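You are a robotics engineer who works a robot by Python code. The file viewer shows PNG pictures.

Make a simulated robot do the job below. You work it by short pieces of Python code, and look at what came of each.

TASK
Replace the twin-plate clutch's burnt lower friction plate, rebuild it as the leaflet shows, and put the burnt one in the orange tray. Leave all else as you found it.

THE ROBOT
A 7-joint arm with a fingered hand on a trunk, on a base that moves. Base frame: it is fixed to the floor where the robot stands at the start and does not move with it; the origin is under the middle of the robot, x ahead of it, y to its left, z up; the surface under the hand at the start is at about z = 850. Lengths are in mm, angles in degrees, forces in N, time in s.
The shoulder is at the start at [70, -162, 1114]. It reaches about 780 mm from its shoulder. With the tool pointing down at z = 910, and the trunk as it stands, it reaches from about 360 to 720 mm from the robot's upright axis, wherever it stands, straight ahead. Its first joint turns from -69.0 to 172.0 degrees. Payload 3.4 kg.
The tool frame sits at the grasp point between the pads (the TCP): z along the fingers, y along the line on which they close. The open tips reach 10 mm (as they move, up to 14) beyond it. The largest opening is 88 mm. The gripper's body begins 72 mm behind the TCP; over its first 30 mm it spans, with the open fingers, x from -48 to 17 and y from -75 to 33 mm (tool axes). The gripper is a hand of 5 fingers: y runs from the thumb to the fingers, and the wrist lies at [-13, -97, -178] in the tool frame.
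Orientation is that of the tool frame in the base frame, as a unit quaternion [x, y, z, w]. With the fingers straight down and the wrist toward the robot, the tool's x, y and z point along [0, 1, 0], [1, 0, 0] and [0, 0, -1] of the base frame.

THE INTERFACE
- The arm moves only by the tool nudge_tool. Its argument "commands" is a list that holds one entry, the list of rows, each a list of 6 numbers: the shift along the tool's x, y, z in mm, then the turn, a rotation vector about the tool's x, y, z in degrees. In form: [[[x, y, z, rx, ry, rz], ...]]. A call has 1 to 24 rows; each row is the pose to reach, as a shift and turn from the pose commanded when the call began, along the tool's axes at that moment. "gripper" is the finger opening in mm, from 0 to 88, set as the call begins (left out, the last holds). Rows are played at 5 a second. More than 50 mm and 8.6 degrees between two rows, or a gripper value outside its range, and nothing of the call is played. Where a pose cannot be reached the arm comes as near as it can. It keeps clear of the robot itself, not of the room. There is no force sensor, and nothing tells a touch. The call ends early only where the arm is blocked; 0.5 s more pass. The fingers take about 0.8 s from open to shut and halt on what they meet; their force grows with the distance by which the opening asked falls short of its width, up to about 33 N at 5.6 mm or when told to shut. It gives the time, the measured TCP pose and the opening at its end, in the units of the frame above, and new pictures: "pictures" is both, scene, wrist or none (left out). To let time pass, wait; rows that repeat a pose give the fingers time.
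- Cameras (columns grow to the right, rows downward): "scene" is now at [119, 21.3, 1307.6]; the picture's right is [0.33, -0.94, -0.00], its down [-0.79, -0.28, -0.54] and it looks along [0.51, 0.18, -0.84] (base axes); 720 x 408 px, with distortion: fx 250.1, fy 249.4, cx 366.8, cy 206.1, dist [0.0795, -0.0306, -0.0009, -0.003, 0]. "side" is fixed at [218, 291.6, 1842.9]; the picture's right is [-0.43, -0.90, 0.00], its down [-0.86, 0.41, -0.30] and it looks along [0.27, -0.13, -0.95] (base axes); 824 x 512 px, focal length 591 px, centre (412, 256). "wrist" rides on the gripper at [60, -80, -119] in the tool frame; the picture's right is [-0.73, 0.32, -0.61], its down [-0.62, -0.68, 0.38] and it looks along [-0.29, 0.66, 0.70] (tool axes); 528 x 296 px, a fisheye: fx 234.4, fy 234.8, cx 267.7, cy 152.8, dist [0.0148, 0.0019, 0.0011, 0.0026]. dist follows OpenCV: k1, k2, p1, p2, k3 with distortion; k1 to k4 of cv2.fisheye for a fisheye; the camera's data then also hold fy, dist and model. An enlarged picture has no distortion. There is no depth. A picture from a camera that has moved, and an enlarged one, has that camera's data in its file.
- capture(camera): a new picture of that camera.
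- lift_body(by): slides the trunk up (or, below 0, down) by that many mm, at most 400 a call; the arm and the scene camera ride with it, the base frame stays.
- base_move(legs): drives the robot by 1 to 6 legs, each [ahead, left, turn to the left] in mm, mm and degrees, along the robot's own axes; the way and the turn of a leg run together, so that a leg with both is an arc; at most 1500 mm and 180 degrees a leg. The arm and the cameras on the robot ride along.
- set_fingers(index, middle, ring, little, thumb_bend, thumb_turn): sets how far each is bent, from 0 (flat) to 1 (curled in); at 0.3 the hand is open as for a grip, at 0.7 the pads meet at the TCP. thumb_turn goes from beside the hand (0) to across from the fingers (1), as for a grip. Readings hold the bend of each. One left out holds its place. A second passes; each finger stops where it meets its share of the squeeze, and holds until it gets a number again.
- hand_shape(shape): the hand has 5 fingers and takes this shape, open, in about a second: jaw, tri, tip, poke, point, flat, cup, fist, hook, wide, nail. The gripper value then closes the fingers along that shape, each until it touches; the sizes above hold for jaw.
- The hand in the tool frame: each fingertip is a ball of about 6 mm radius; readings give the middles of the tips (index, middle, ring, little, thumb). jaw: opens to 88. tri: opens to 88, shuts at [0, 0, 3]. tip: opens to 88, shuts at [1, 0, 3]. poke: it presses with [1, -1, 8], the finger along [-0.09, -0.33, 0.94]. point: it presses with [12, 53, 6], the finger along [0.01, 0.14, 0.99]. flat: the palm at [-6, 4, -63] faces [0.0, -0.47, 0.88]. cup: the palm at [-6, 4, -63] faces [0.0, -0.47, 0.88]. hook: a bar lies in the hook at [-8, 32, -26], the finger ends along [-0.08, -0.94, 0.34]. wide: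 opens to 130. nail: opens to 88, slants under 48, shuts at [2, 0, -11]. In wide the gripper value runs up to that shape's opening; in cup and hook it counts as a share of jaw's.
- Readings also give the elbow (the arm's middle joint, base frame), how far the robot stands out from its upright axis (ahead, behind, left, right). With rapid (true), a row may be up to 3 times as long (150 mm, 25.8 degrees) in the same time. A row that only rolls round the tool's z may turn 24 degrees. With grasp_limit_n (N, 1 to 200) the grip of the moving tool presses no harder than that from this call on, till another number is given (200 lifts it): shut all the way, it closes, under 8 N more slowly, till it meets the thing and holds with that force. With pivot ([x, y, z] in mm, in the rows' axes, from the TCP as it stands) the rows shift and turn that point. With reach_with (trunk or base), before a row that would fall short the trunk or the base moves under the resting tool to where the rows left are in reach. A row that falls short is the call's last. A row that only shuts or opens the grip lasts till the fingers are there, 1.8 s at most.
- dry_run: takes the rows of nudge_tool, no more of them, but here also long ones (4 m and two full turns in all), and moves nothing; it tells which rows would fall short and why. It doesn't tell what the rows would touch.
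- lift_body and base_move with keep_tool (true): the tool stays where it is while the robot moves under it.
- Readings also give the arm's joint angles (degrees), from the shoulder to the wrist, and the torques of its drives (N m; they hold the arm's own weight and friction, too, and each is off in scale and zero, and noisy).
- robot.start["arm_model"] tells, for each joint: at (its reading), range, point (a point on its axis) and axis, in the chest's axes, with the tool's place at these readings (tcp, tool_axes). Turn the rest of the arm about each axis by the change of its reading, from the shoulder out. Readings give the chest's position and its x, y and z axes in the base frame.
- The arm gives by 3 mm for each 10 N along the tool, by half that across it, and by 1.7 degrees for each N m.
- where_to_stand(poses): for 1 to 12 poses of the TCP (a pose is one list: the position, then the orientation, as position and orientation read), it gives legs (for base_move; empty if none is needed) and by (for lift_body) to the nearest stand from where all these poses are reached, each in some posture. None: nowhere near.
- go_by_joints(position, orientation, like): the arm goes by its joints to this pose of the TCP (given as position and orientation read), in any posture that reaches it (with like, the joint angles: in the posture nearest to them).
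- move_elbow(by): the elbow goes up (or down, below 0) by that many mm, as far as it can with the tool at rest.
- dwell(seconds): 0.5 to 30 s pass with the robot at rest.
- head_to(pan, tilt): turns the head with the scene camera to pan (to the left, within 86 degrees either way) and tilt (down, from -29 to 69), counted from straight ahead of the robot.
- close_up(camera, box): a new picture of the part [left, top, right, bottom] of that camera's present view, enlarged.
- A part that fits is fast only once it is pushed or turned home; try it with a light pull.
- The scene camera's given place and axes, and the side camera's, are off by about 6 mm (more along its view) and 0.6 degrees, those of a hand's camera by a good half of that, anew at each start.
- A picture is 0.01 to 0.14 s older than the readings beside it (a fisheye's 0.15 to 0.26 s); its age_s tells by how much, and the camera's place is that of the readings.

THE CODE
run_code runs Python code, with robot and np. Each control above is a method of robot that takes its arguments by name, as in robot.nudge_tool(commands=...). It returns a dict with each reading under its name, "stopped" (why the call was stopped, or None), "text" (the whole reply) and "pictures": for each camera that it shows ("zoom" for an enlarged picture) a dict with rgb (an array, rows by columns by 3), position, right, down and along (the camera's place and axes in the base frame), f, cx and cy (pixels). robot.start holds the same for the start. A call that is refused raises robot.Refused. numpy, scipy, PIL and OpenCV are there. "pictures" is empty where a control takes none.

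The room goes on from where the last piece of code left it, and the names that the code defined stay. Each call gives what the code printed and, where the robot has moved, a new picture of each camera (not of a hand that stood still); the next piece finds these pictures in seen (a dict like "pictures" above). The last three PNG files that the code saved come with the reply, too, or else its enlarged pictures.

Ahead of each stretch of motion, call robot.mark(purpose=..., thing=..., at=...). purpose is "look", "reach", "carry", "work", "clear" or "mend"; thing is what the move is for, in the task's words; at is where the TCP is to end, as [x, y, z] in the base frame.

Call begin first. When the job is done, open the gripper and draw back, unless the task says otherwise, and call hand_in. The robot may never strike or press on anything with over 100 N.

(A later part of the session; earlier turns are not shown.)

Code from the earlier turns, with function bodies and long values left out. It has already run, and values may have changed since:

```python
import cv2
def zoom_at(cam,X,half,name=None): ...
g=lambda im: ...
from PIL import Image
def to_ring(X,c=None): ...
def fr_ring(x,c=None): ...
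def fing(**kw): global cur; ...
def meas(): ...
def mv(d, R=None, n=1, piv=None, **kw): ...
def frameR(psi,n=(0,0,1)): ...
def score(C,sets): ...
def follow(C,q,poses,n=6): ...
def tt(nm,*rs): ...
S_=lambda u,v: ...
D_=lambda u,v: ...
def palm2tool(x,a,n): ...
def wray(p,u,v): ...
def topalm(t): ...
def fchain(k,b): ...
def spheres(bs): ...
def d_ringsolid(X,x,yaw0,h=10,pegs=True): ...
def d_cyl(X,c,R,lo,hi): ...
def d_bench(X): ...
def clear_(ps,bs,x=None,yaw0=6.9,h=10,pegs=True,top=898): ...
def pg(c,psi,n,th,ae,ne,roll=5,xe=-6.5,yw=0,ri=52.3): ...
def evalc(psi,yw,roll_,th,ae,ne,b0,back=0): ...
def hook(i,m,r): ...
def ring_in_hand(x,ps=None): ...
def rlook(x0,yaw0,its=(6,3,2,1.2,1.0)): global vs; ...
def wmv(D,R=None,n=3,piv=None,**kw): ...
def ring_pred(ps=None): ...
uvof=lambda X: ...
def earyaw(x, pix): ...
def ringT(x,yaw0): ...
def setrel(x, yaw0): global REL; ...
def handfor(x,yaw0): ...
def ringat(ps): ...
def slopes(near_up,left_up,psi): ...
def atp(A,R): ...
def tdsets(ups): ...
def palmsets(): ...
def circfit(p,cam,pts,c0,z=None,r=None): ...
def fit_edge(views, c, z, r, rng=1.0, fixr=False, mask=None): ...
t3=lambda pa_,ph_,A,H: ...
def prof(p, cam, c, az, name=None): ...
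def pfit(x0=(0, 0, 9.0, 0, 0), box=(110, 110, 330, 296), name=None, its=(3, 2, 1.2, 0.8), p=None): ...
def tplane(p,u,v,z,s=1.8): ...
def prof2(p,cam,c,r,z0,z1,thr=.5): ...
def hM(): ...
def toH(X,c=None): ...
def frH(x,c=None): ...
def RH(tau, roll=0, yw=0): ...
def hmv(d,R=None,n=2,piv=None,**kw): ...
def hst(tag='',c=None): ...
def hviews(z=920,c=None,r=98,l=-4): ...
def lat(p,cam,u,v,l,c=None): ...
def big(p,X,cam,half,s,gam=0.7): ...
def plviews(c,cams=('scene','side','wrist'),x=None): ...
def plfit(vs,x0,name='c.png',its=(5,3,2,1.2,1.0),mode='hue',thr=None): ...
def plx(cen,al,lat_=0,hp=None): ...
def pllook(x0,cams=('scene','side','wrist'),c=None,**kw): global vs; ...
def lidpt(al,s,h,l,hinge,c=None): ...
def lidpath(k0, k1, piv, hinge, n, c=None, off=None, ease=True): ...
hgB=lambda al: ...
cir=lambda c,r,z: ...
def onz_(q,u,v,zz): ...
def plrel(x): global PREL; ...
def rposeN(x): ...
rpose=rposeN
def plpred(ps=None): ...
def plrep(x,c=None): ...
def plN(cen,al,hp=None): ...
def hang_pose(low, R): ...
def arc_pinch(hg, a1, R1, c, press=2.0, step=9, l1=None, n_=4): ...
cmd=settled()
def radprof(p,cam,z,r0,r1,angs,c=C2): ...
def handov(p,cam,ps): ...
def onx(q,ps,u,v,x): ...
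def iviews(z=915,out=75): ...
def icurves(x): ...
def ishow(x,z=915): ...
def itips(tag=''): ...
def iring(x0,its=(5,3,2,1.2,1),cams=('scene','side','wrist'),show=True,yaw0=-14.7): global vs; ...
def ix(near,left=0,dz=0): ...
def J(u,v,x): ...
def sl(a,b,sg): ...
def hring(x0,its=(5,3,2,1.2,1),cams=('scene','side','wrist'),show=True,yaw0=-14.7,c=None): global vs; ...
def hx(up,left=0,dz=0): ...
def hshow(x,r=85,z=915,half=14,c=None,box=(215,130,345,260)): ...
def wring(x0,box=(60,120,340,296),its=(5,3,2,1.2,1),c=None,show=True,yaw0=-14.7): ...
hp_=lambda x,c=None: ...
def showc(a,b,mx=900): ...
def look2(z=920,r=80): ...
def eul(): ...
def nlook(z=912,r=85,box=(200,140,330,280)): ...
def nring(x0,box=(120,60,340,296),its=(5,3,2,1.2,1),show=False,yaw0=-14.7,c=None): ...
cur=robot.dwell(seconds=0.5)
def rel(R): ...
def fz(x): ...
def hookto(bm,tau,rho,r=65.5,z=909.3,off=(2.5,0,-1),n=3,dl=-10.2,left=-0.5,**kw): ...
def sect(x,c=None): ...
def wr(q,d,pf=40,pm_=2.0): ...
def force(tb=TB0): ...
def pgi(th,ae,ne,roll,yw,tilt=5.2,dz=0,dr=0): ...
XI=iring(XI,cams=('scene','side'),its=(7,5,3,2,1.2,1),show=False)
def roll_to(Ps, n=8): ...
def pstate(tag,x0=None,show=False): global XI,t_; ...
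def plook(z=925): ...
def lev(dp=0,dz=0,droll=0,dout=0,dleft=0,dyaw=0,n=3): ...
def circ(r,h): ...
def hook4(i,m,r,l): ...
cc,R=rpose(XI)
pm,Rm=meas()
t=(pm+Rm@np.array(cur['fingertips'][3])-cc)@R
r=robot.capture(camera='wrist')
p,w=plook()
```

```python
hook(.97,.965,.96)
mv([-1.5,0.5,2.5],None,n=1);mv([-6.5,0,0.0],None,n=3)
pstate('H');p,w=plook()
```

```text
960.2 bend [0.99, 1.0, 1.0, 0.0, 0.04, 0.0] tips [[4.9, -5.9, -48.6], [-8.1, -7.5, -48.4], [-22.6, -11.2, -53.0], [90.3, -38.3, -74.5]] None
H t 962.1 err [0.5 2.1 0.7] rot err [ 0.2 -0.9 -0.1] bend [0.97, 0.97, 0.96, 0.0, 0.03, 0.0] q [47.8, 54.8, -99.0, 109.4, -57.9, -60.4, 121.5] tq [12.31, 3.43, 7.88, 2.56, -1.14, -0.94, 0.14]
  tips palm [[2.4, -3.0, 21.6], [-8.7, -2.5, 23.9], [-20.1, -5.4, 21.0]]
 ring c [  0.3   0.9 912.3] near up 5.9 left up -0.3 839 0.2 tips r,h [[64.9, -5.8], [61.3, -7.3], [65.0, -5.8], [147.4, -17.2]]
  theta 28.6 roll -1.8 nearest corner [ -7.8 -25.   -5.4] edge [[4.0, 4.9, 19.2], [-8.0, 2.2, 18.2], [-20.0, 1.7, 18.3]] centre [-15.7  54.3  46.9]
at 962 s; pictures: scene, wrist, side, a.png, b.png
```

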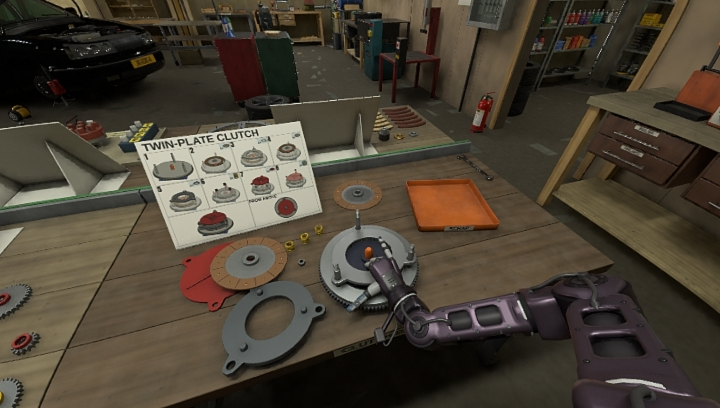

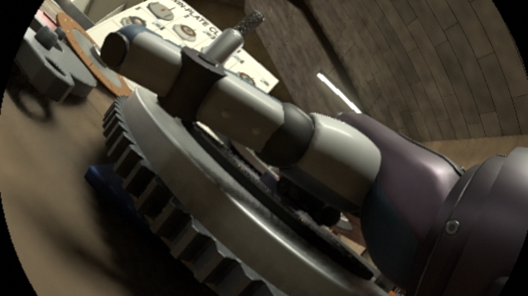

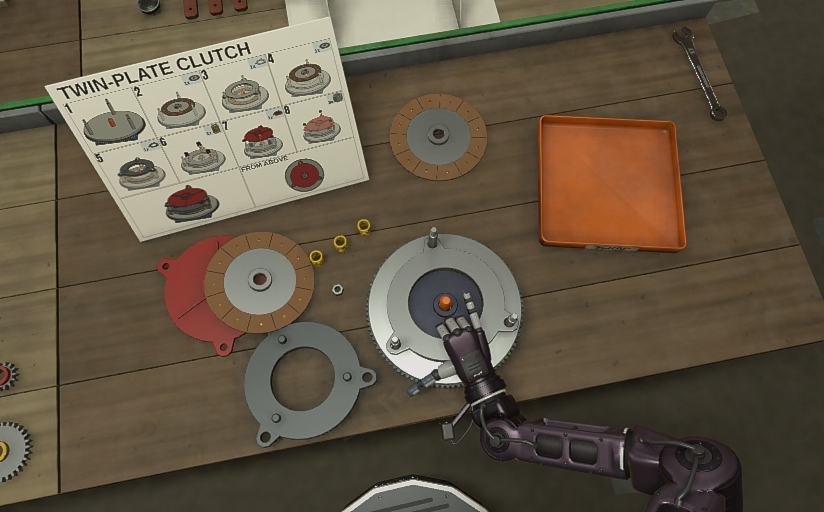

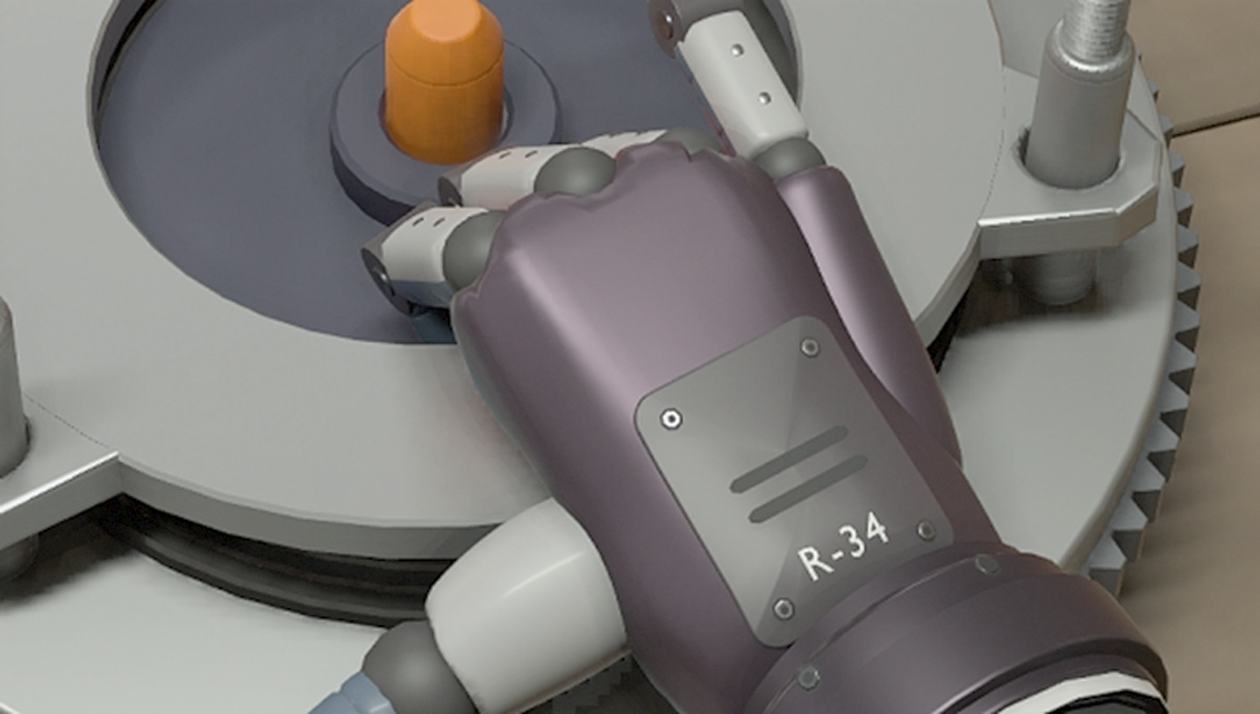

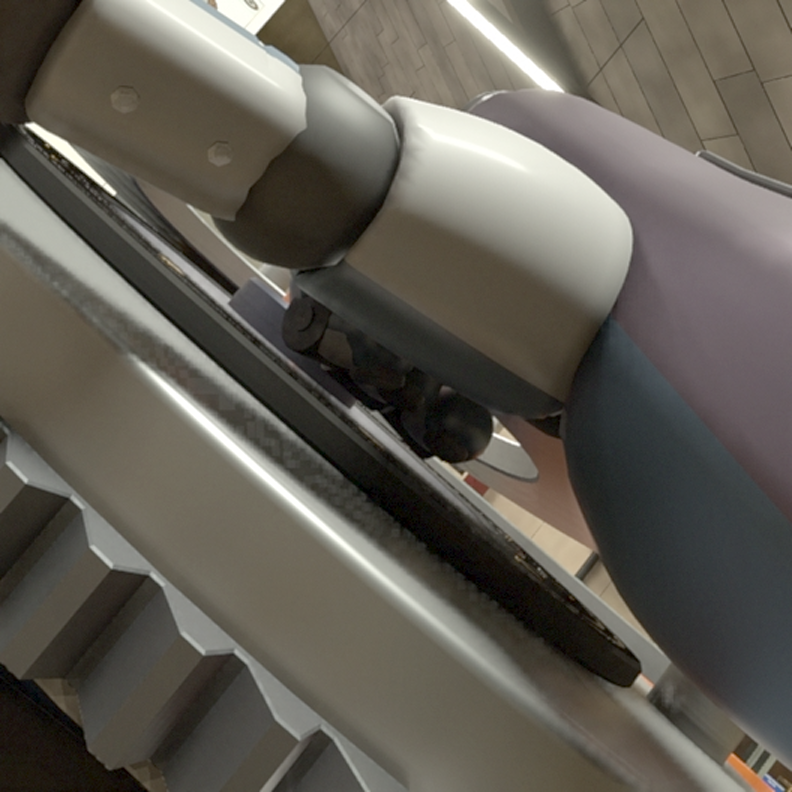

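```python
robot.mark(purpose='carry',thing='intermediate ring',at=(cmd[0]+[0,0,75]).round(0).tolist())
hook(1,1,1)
pstate('I');p,w=plook()
```

```text
963.4 bend [1.0, 1.0, 0.99, 0.01, 0.11, 0.0] tips [[6.2, -6.7, -48.7], [-11.8, -7.9, -48.8], [-22.8, -9.5, -52.8], [91.7, -35.2, -73.8]] None
I t 963.4 err [ 1.7  0.2 -1.9] rot err [ 0.8 -0.7 -0.2] bend [1.0, 1.0, 0.99, 0.01, 0.11, 0.0] q [47.8, 54.8, -99.2, 109.4, -57.6, -60.5, 120.8] tq [14.53, 2.45, 10.61, 3.18, -1.83, -1.89, 0.48]
  tips palm [[6.2, -2.7, 17.7], [-11.8, -3.8, 18.1], [-22.8, -7.1, 15.4]]
 ring c [  0.5   1.  912.8] near up 6.0 left up 0.1 829 0.18 tips r,h [[68.0, -5.6], [65.7, -5.7], [70.5, -4.4], [146.1, -19.6]]
  theta 28.4 roll -2.7 nearest corner [ -0.9 -22.1  -7.6] edge [[3.9, 6.7, 16.5], [-7.9, 4.3, 15.8], [-19.9, 4.0, 16.3]] centre [-14.1  56.6  44.5]
at 963 s; pictures: scene, wrist, side, a.png, b.png
```

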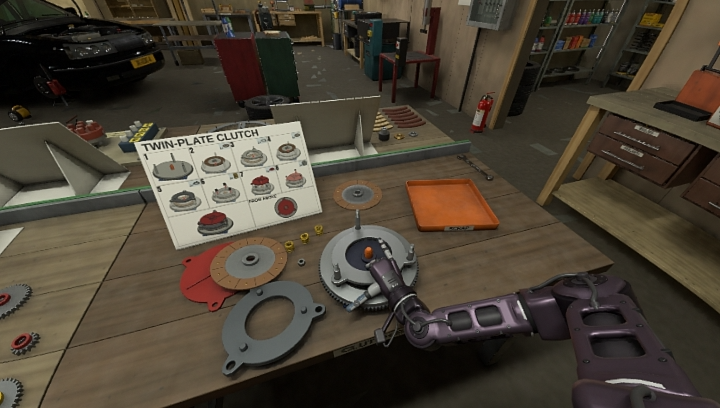

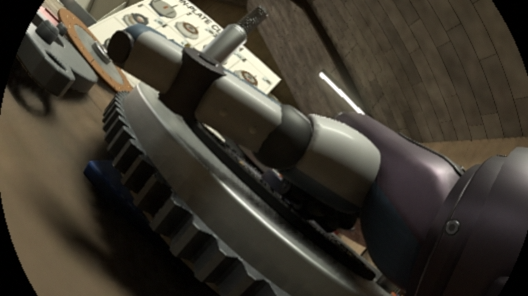

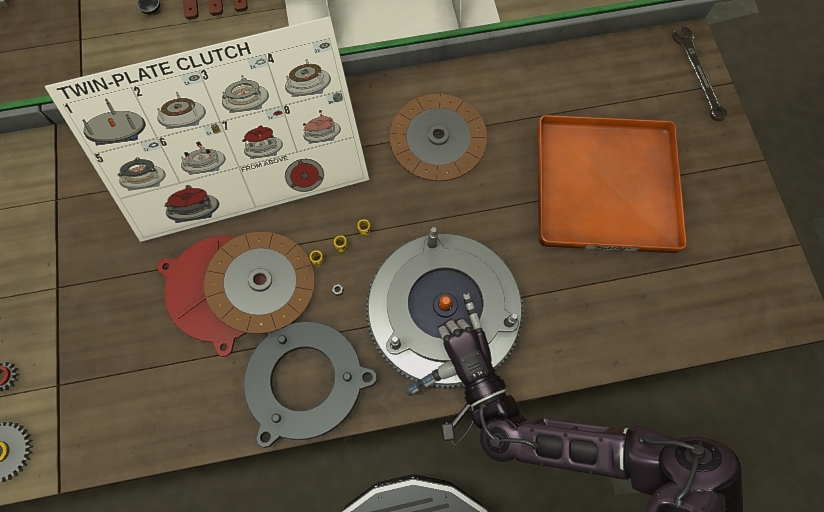

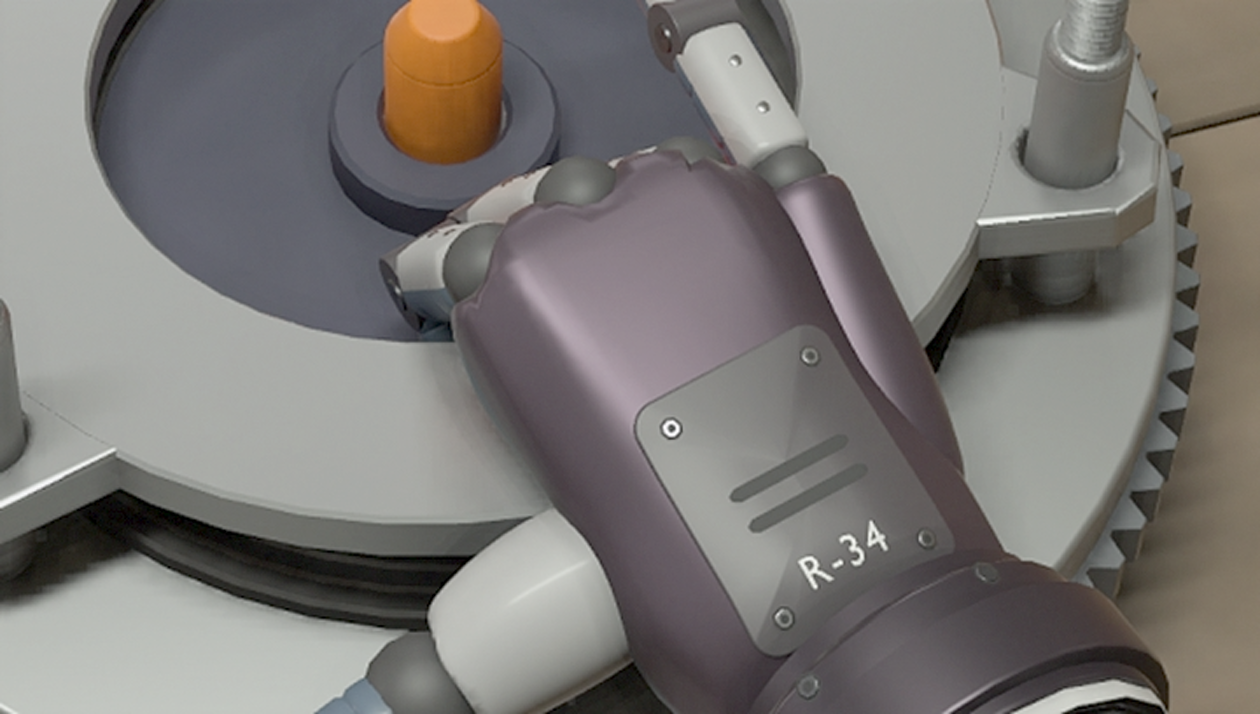

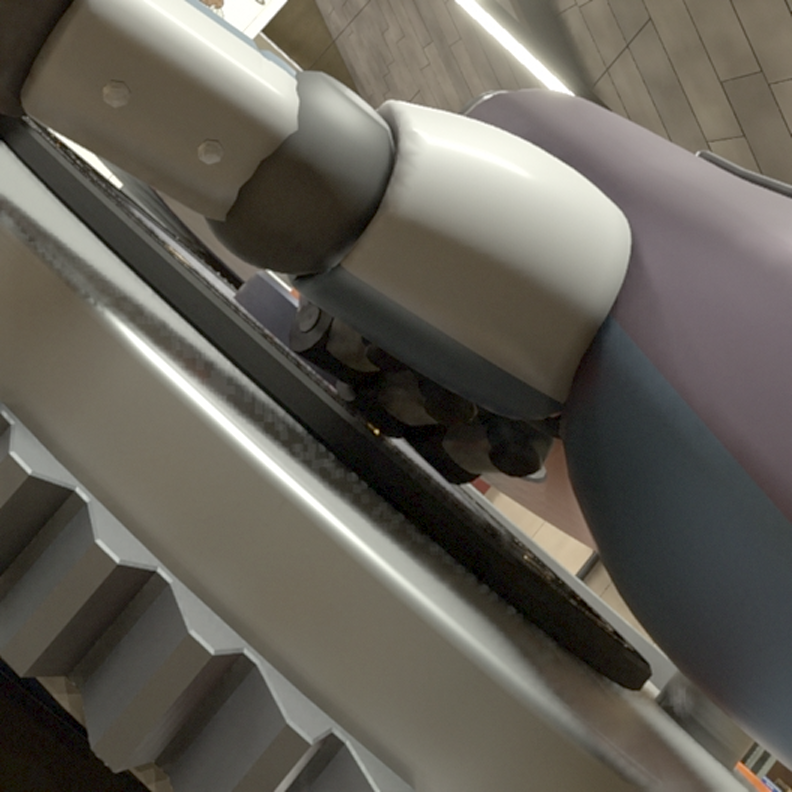

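```python
PV=palm2tool(-9,-4.5,17)
lev(6,0.0,droll=0,dout=1.0,n=3)
pstate('J');p,w=plook()
```

```text
J t 964.6 err [ 3.7 -1.3 -1.6] rot err [ 0.8 -0.2 -0. ] bend [0.97, 0.98, 0.98, 0.0, 0.0, 0.05] q [45.5, 53.8, -98.7, 106.7, -65.3, -63.5, 124.6] tq [16.95, 2.11, 12.55, 3.6, -2.3, -2.43, 0.63]
  tips palm [[4.7, 0.6, 20.1], [-5.4, -0.3, 21.3], [-20.0, -5.0, 17.4]]
 ring c [  0.4   1.  912.6] near up 6.0 left up 0.3 823 0.19 tips r,h [[66.1, -5.2], [64.2, -6.1], [70.4, -4.6], [146.9, -24.9]]
  theta 33.9 roll -3.4 nearest corner [ -4.1 -18.   -7.3] edge [[4.0, 8.7, 19.3], [-8.0, 6.4, 18.6], [-20.0, 6.3, 19.4]] centre [-12.7  55.9  52.2]
at 965 s; pictures: scene, wrist, side, a.png, b.png
```

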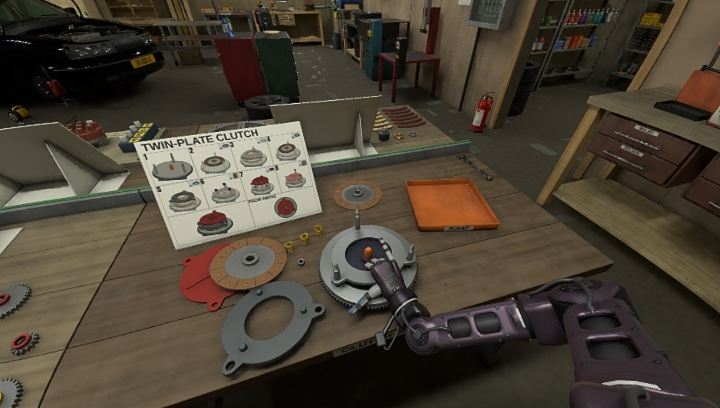

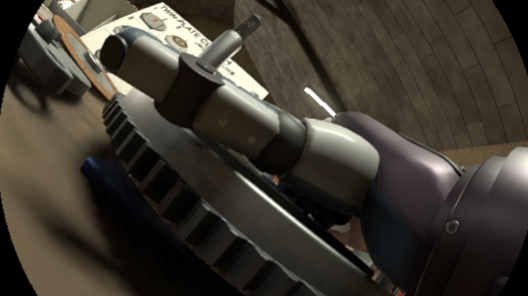

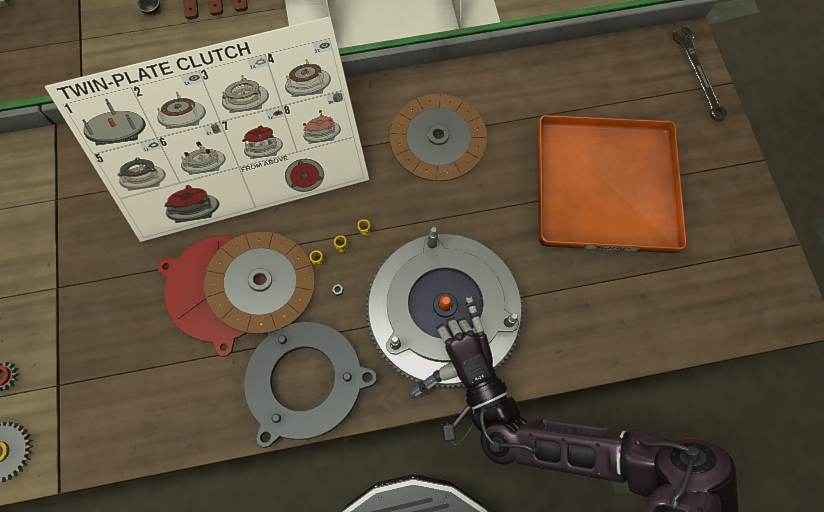

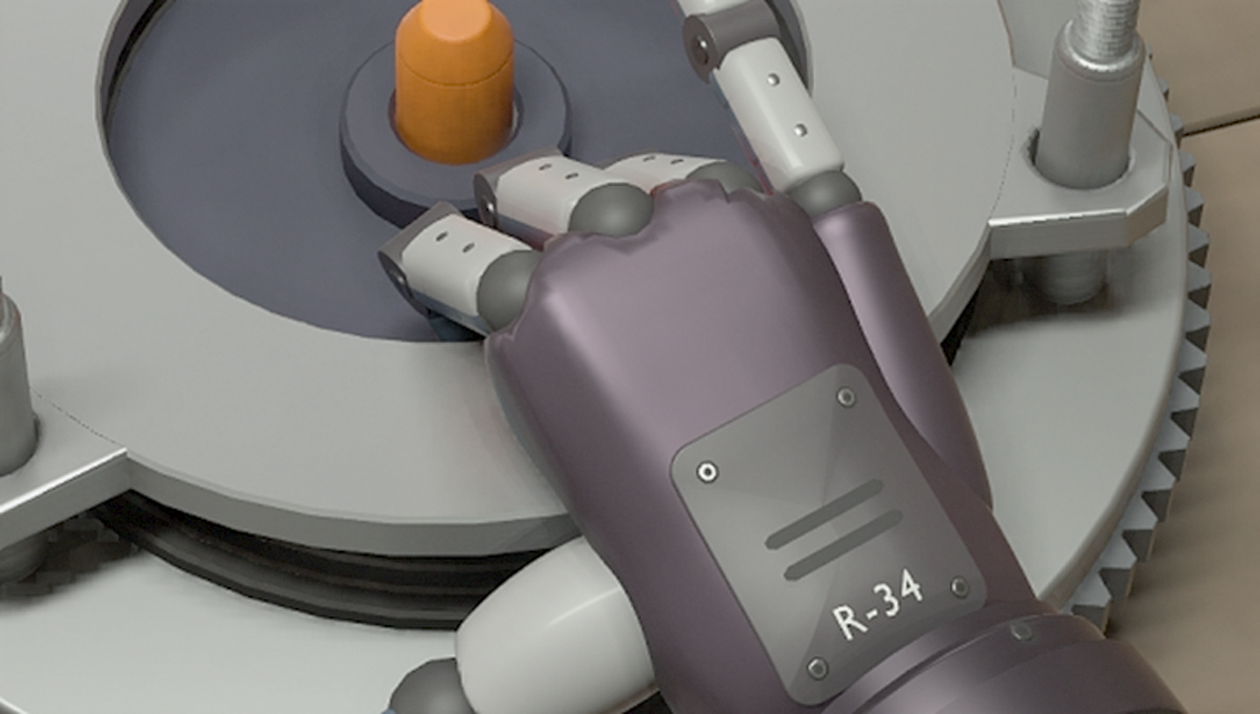

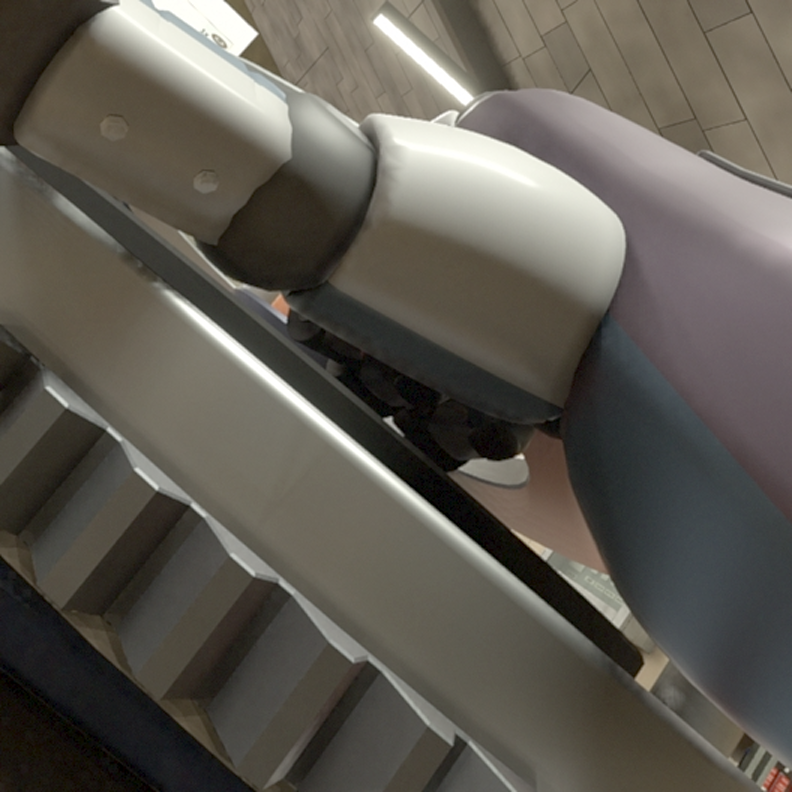

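```python
lev(2,-0.3,droll=-2.5,dout=3.3,dleft=-1.2,n=3)
pstate('K');p,w=plook()
```

```text
K t 965.4 err [ 0.4  0.2 -1.4] rot err [ 0.4  0.2 -0.1] bend [0.98, 0.98, 0.98, 0.0, 0.0, 0.04] q [45.2, 53.6, -98.7, 106.0, -67.2, -64.3, 123.6] tq [15.63, 4.01, 10.39, 3.71, -2.03, -2.37, 0.23]
  tips palm [[4.2, 0.4, 19.3], [-5.8, -1.0, 19.4], [-20.0, -5.0, 17.4]]
 ring c [  0.4   0.9 912.6] near up 6.0 left up 0.2 825 0.18 tips r,h [[66.4, -4.9], [65.6, -4.8], [70.2, -4.1], [145.8, -29.7]]
  theta 35.3 roll -5.7 nearest corner [  4.  -16.1  -7.8] edge [[3.9, 8.7, 19.1], [-7.9, 6.2, 18.8], [-20.1, 5.7, 20.0]] centre [-12.7  54.7  53.8]
at 965 s; pictures: scene, wrist, side, a.png, b.png
```

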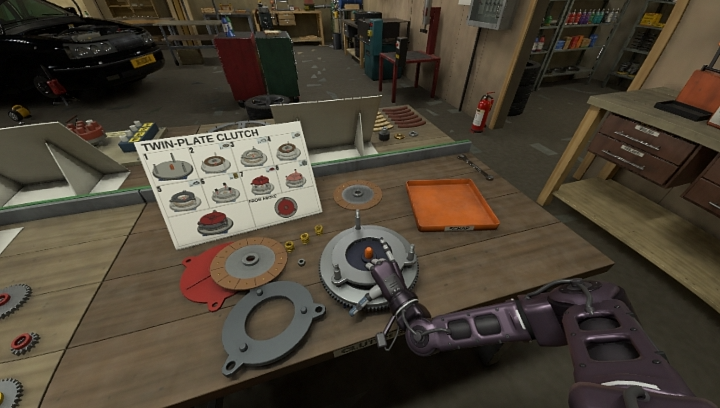

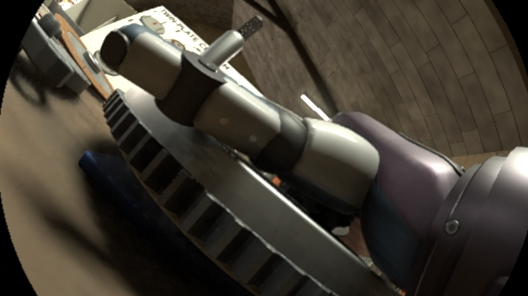

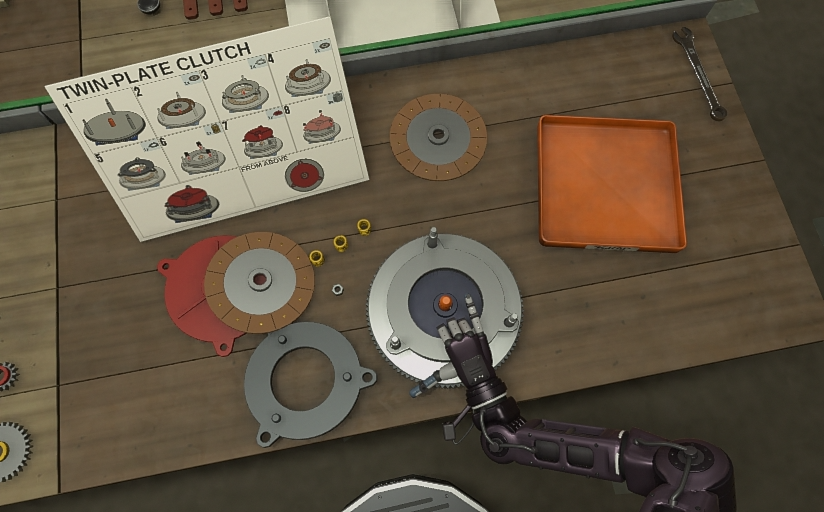

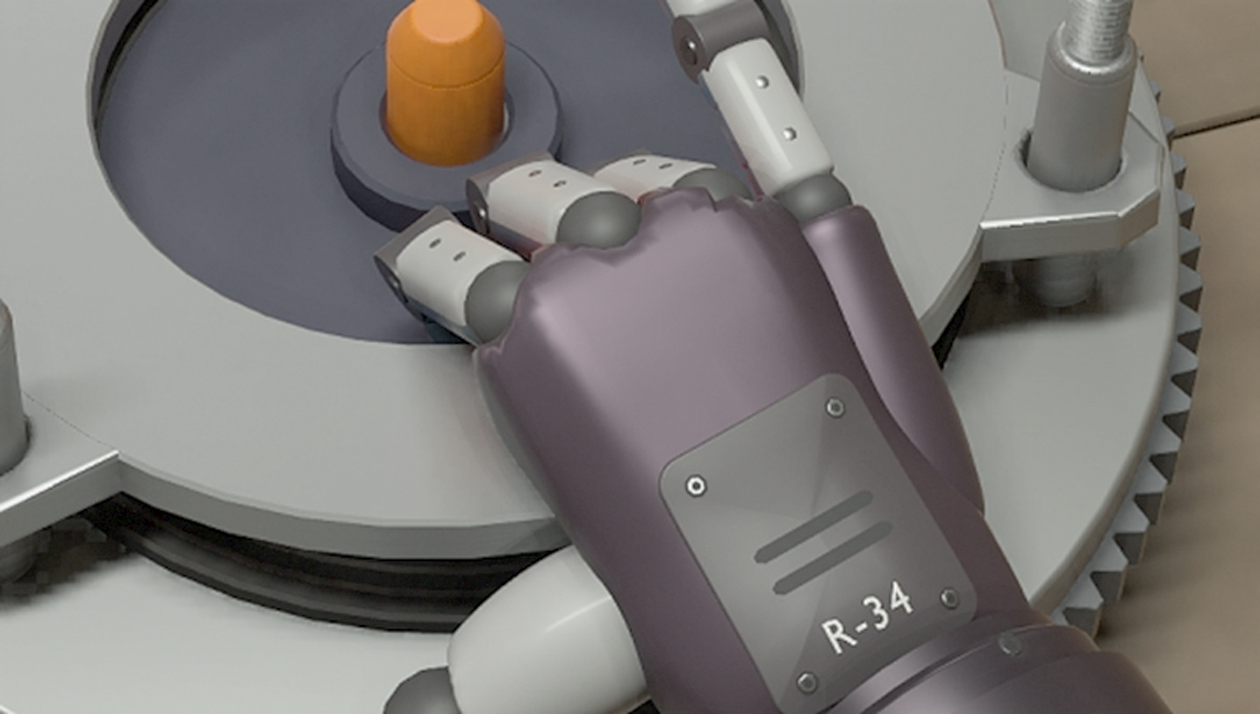

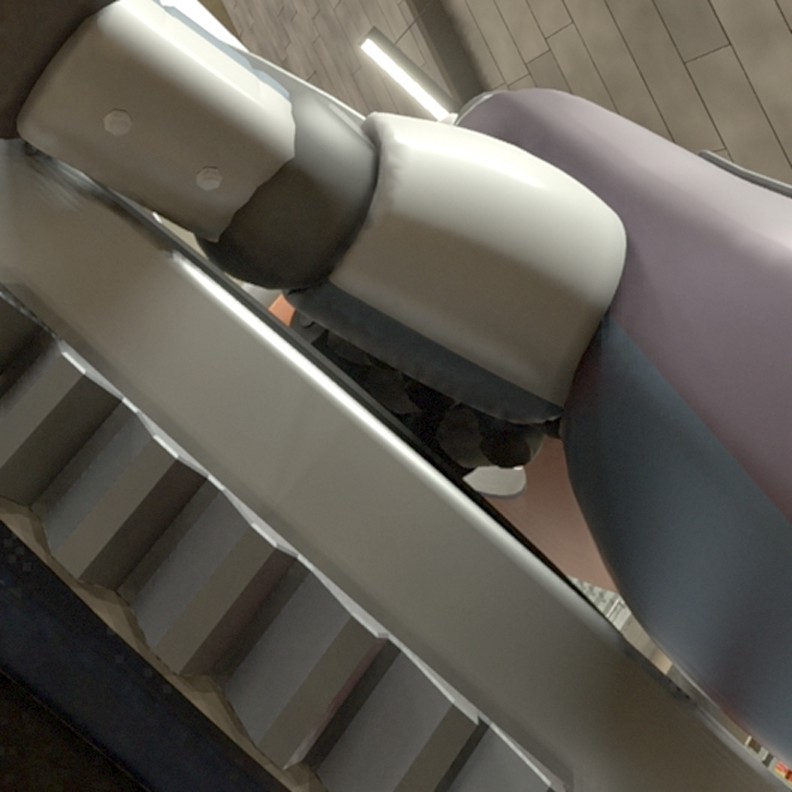

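```python
lev(3,0.3,droll=-0.3,dout=0.6,dleft=0,n=2)
hook(1,1,1)
pstate('L');p,w=plook()
```

```text
967.6 bend [1.0, 1.0, 0.99, 0.0, 0.0, 0.0] tips [[4.8, -5.6, -49.9], [-9.7, -9.2, -49.0], [-20.8, -9.6, -52.2], [89.8, -39.9, -75.3]] None
L t 967.6 err [ 0.8  0.3 -1.2] rot err [-0.1 -0.4 -0.3] bend [1.0, 1.0, 0.99, 0.0, 0.0, 0.0] q [43.9, 52.7, -98.5, 104.1, -71.5, -66.9, 125.8] tq [14.47, 4.28, 10.31, 3.6, -2.03, -2.64, 0.06]
  tips palm [[4.8, -2.3, 16.1], [-9.7, -5.0, 18.6], [-20.8, -6.9, 15.9]]
 ring c [  0.5   0.9 912.8] near up 6.1 left up 0.1 820 0.15 tips r,h [[71.7, -4.3], [70.3, -6.6], [73.9, -4.6], [145.5, -34.4]]
  theta 39.1 roll -5.7 nearest corner [  2.7 -13.4  -8.2] edge [[4.0, 9.7, 20.3], [-8.0, 7.3, 19.9], [-20.0, 6.8, 21.0]] centre [-12.3  53.5  57.9]
at 968 s; pictures: scene, wrist, side, a.png, b.png
```

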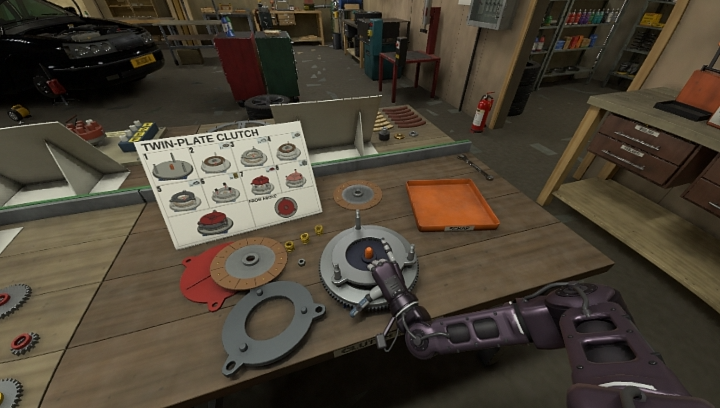

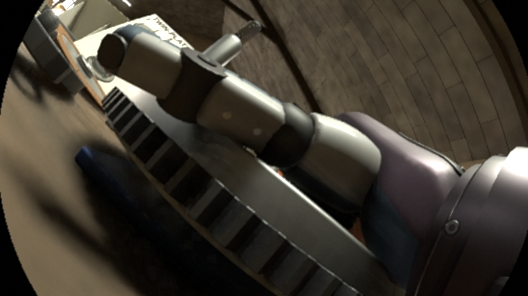

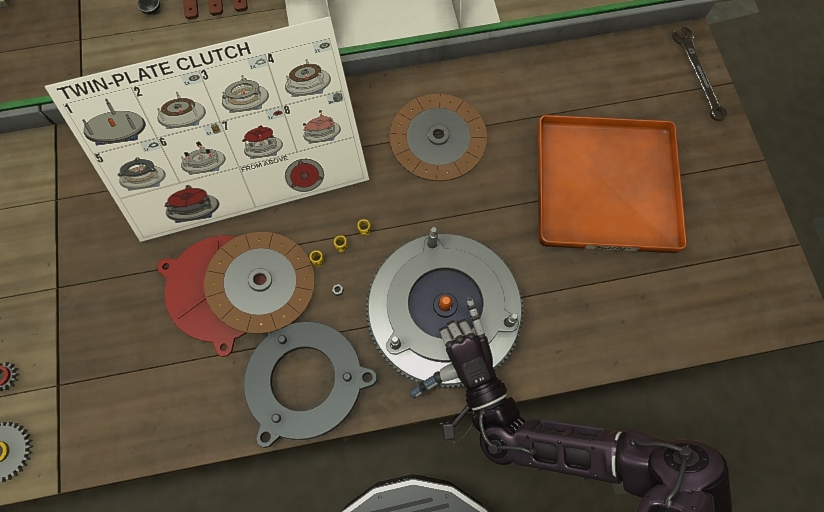

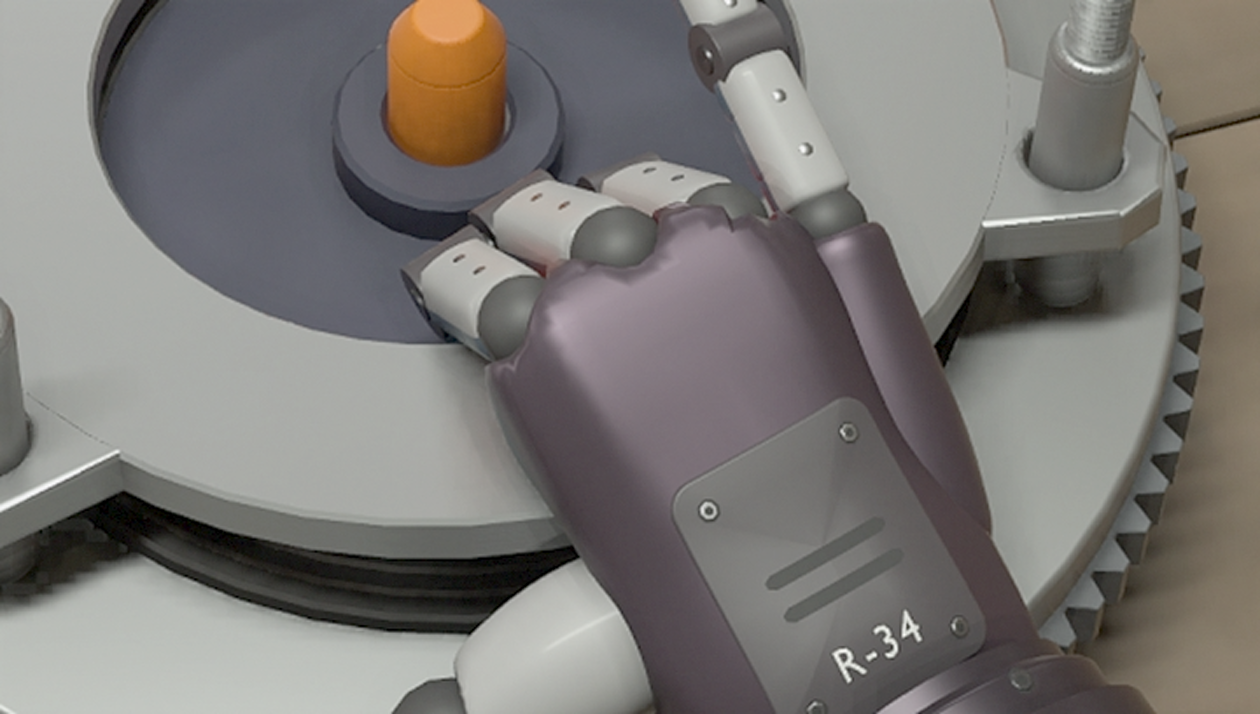

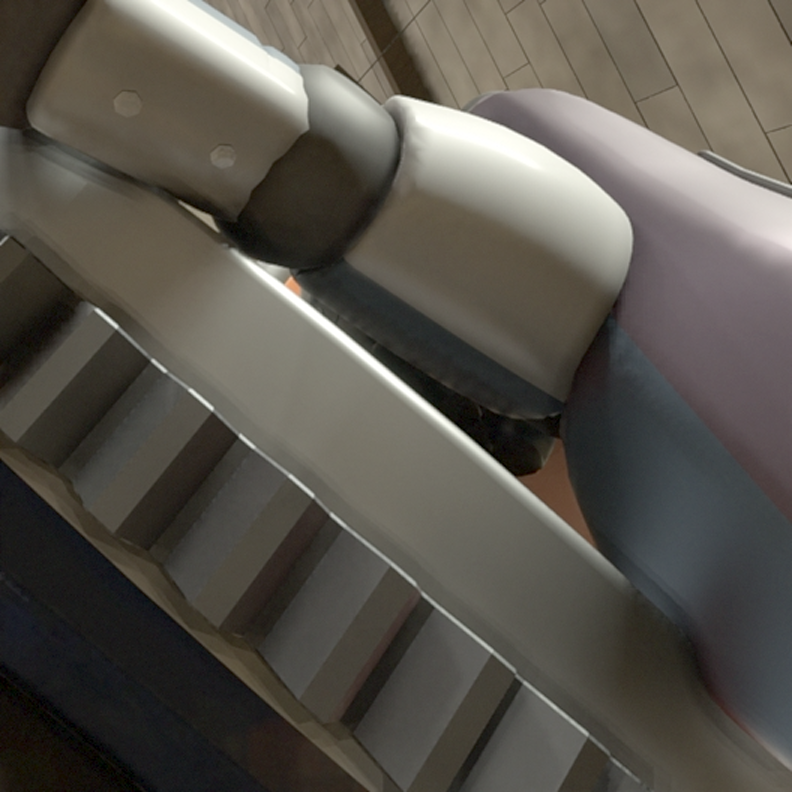

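```python
robot.mark(purpose='mend',thing='intermediate ring',at=(cmd[0]+[0,0,-4]).round(0).tolist())
hook(.97,.965,.96)
lev(-11.5,0.0,droll=1.0,dout=-5.5,dleft=0.8,n=5)
pstate('H2')
hook(1,1,1)
pstate('I2');p,w=plook()
```

```text
968.9 bend [0.99, 0.96, 0.98, 0.0, 0.0, 0.03] tips [[5.5, -10.5, -47.2], [-9.4, -10.8, -43.3], [-19.0, -11.3, -50.3], [89.8, -38.5, -75.8]] None
H2 t 970.5 err [3.2 2.1 0.6] rot err [-0.1 -0.6 -0.1] bend [0.97, 0.96, 0.95, 0.0, 0.03, 0.01] q [48.5, 55.3, -99.4, 110.2, -56.5, -59.5, 119.5] tq [11.36, 3.83, 7.6, 1.83, -0.85, -1.21, -0.04]
  tips palm [[2.2, -3.9, 23.3], [-10.0, -5.2, 25.2], [-22.9, -5.7, 22.2]]
 ring c [  0.4   0.9 911.9] near up 5.7 left up -0.4 835 0.19 tips r,h [[66.8, -7.6], [64.9, -9.3], [67.0, -6.2], [150.0, -18.9]]
  theta 27.5 roll -3.0 nearest corner [ -1.7 -23.1  -3.7] edge [[4.0, 6.6, 20.0], [-7.9, 3.8, 19.3], [-19.9, 3.2, 19.7]] centre [-15.7  56.4  47.1]
971.4 bend [0.97, 0.98, 1.0, 0.0, 0.0, 0.05] tips [[3.5, -5.2, -45.7], [-7.1, -7.8, -46.3], [-21.3, -10.9, -52.9], [89.9, -41.7, -75.5]] None
I2 t 971.4 err [ 1.8  0.2 -1. ] rot err [ 0.  -0.4  0.3] bend [0.97, 0.98, 1.0, 0.0, 0.0, 0.05] q [48.5, 55.4, -99.5, 109.8, -56.9, -59.0, 119.7] tq [13.43, 1.92, 9.25, 3.32, -1.65, -1.55, 0.21]
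  tips palm [[3.5, 0.0, 19.6], [-7.1, -2.5, 20.3], [-21.3, -8.4, 15.9]]
 ring c [  0.4   0.9 912.5] near up 6.0 left up -0.2 836 0.17 tips r,h [[63.5, -4.8], [63.4, -5.9], [70.6, -3.9], [147.8, -23.2]]
  theta 27.5 roll -3.4 nearest corner [  0.5 -23.3  -6.4] edge [[4.1, 5.7, 17.1], [-7.9, 3.2, 16.6], [-19.9, 2.8, 17.2]] centre [-14.   55.9  44.5]
at 971 s; pictures: scene, wrist, side, a.png, b.png
```

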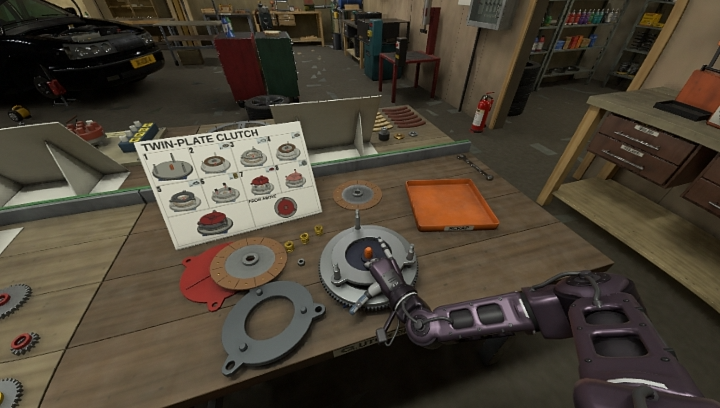

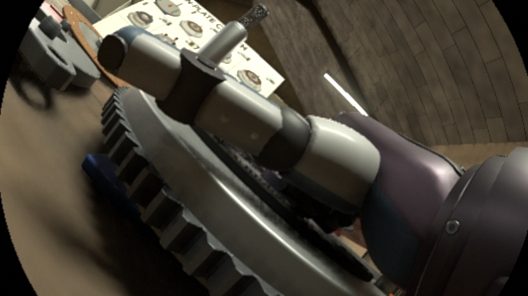

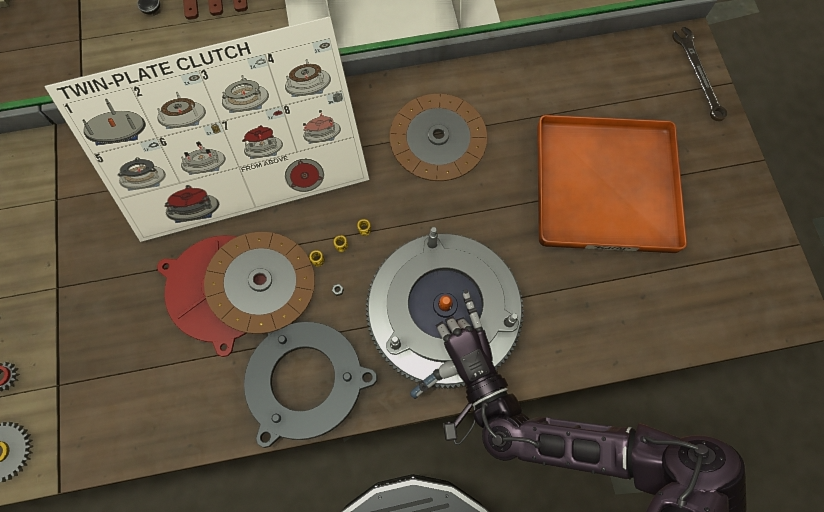

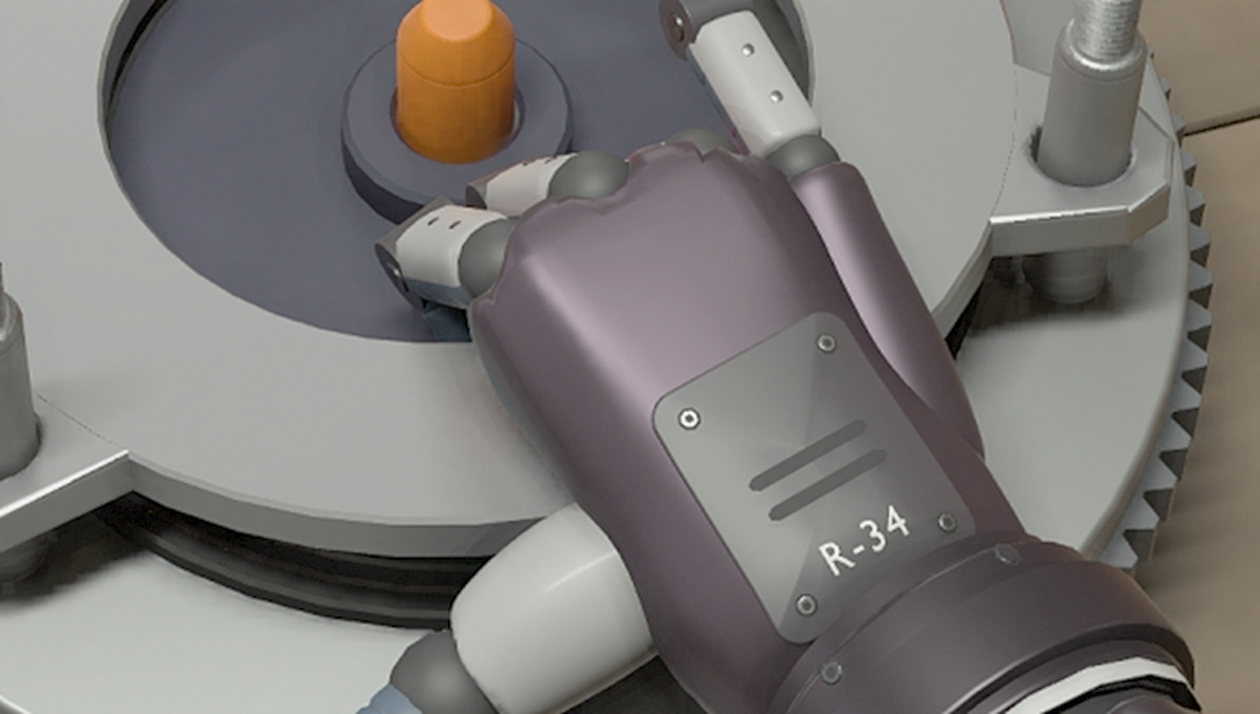

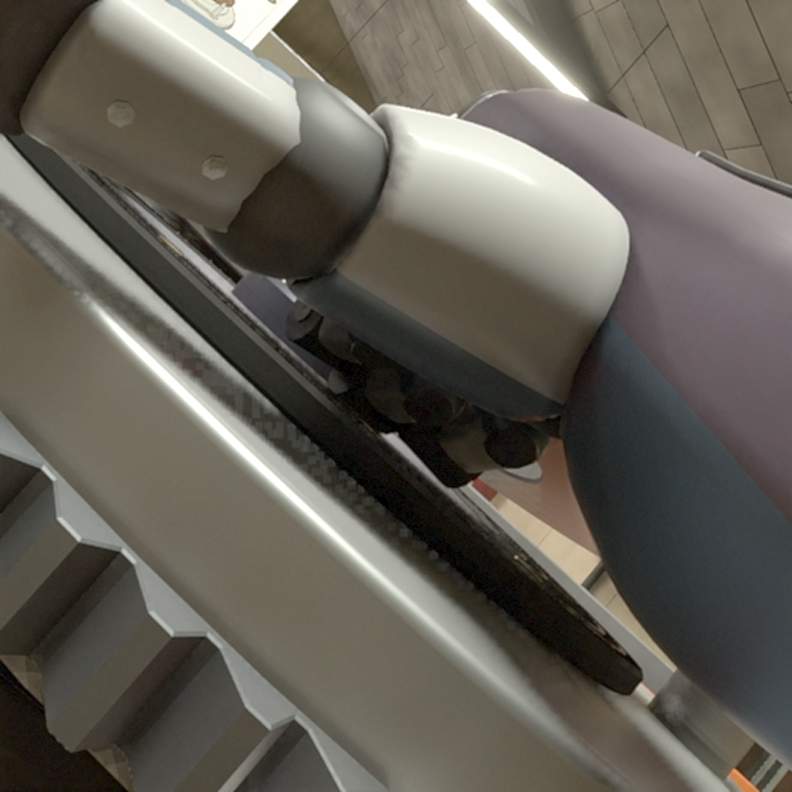

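```python
robot.mark(purpose='carry',thing='intermediate ring',at=(cmd[0]+[0,0,75]).round(0).tolist())
lev(11,0.0,droll=-2.0,dout=4.6,dleft=-0.8,n=3)
pstate('M');p,w=plook()
```

```text
M t 972.5 err [-0.4 -0.9 -1.2] rot err [ 0.1  0.2 -0.1] bend [1.0, 0.98, 0.98, 0.0, 0.0, 0.01] q [44.7, 53.2, -98.7, 104.8, -70.2, -65.5, 124.2] tq [12.72, 3.63, 8.58, 3.95, -2.01, -2.26, 0.09]
  tips palm [[5.7, -3.0, 18.2], [-5.5, -2.5, 20.8], [-19.9, -6.5, 18.1]]
 ring c [  0.5   0.9 912.6] near up 6.0 left up 0.0 816 0.18 tips r,h [[68.8, -5.6], [65.0, -6.1], [70.2, -4.7], [145.9, -27.5]]
  theta 37.6 roll -6.8 nearest corner [  6.7 -15.6  -8.6] edge [[3.9, 7.3, 19.2], [-7.9, 4.9, 19.1], [-20.0, 4.5, 20.6]] centre [-11.3  52.1  56. ]
at 973 s; pictures: scene, wrist, side, a.png, b.png
```

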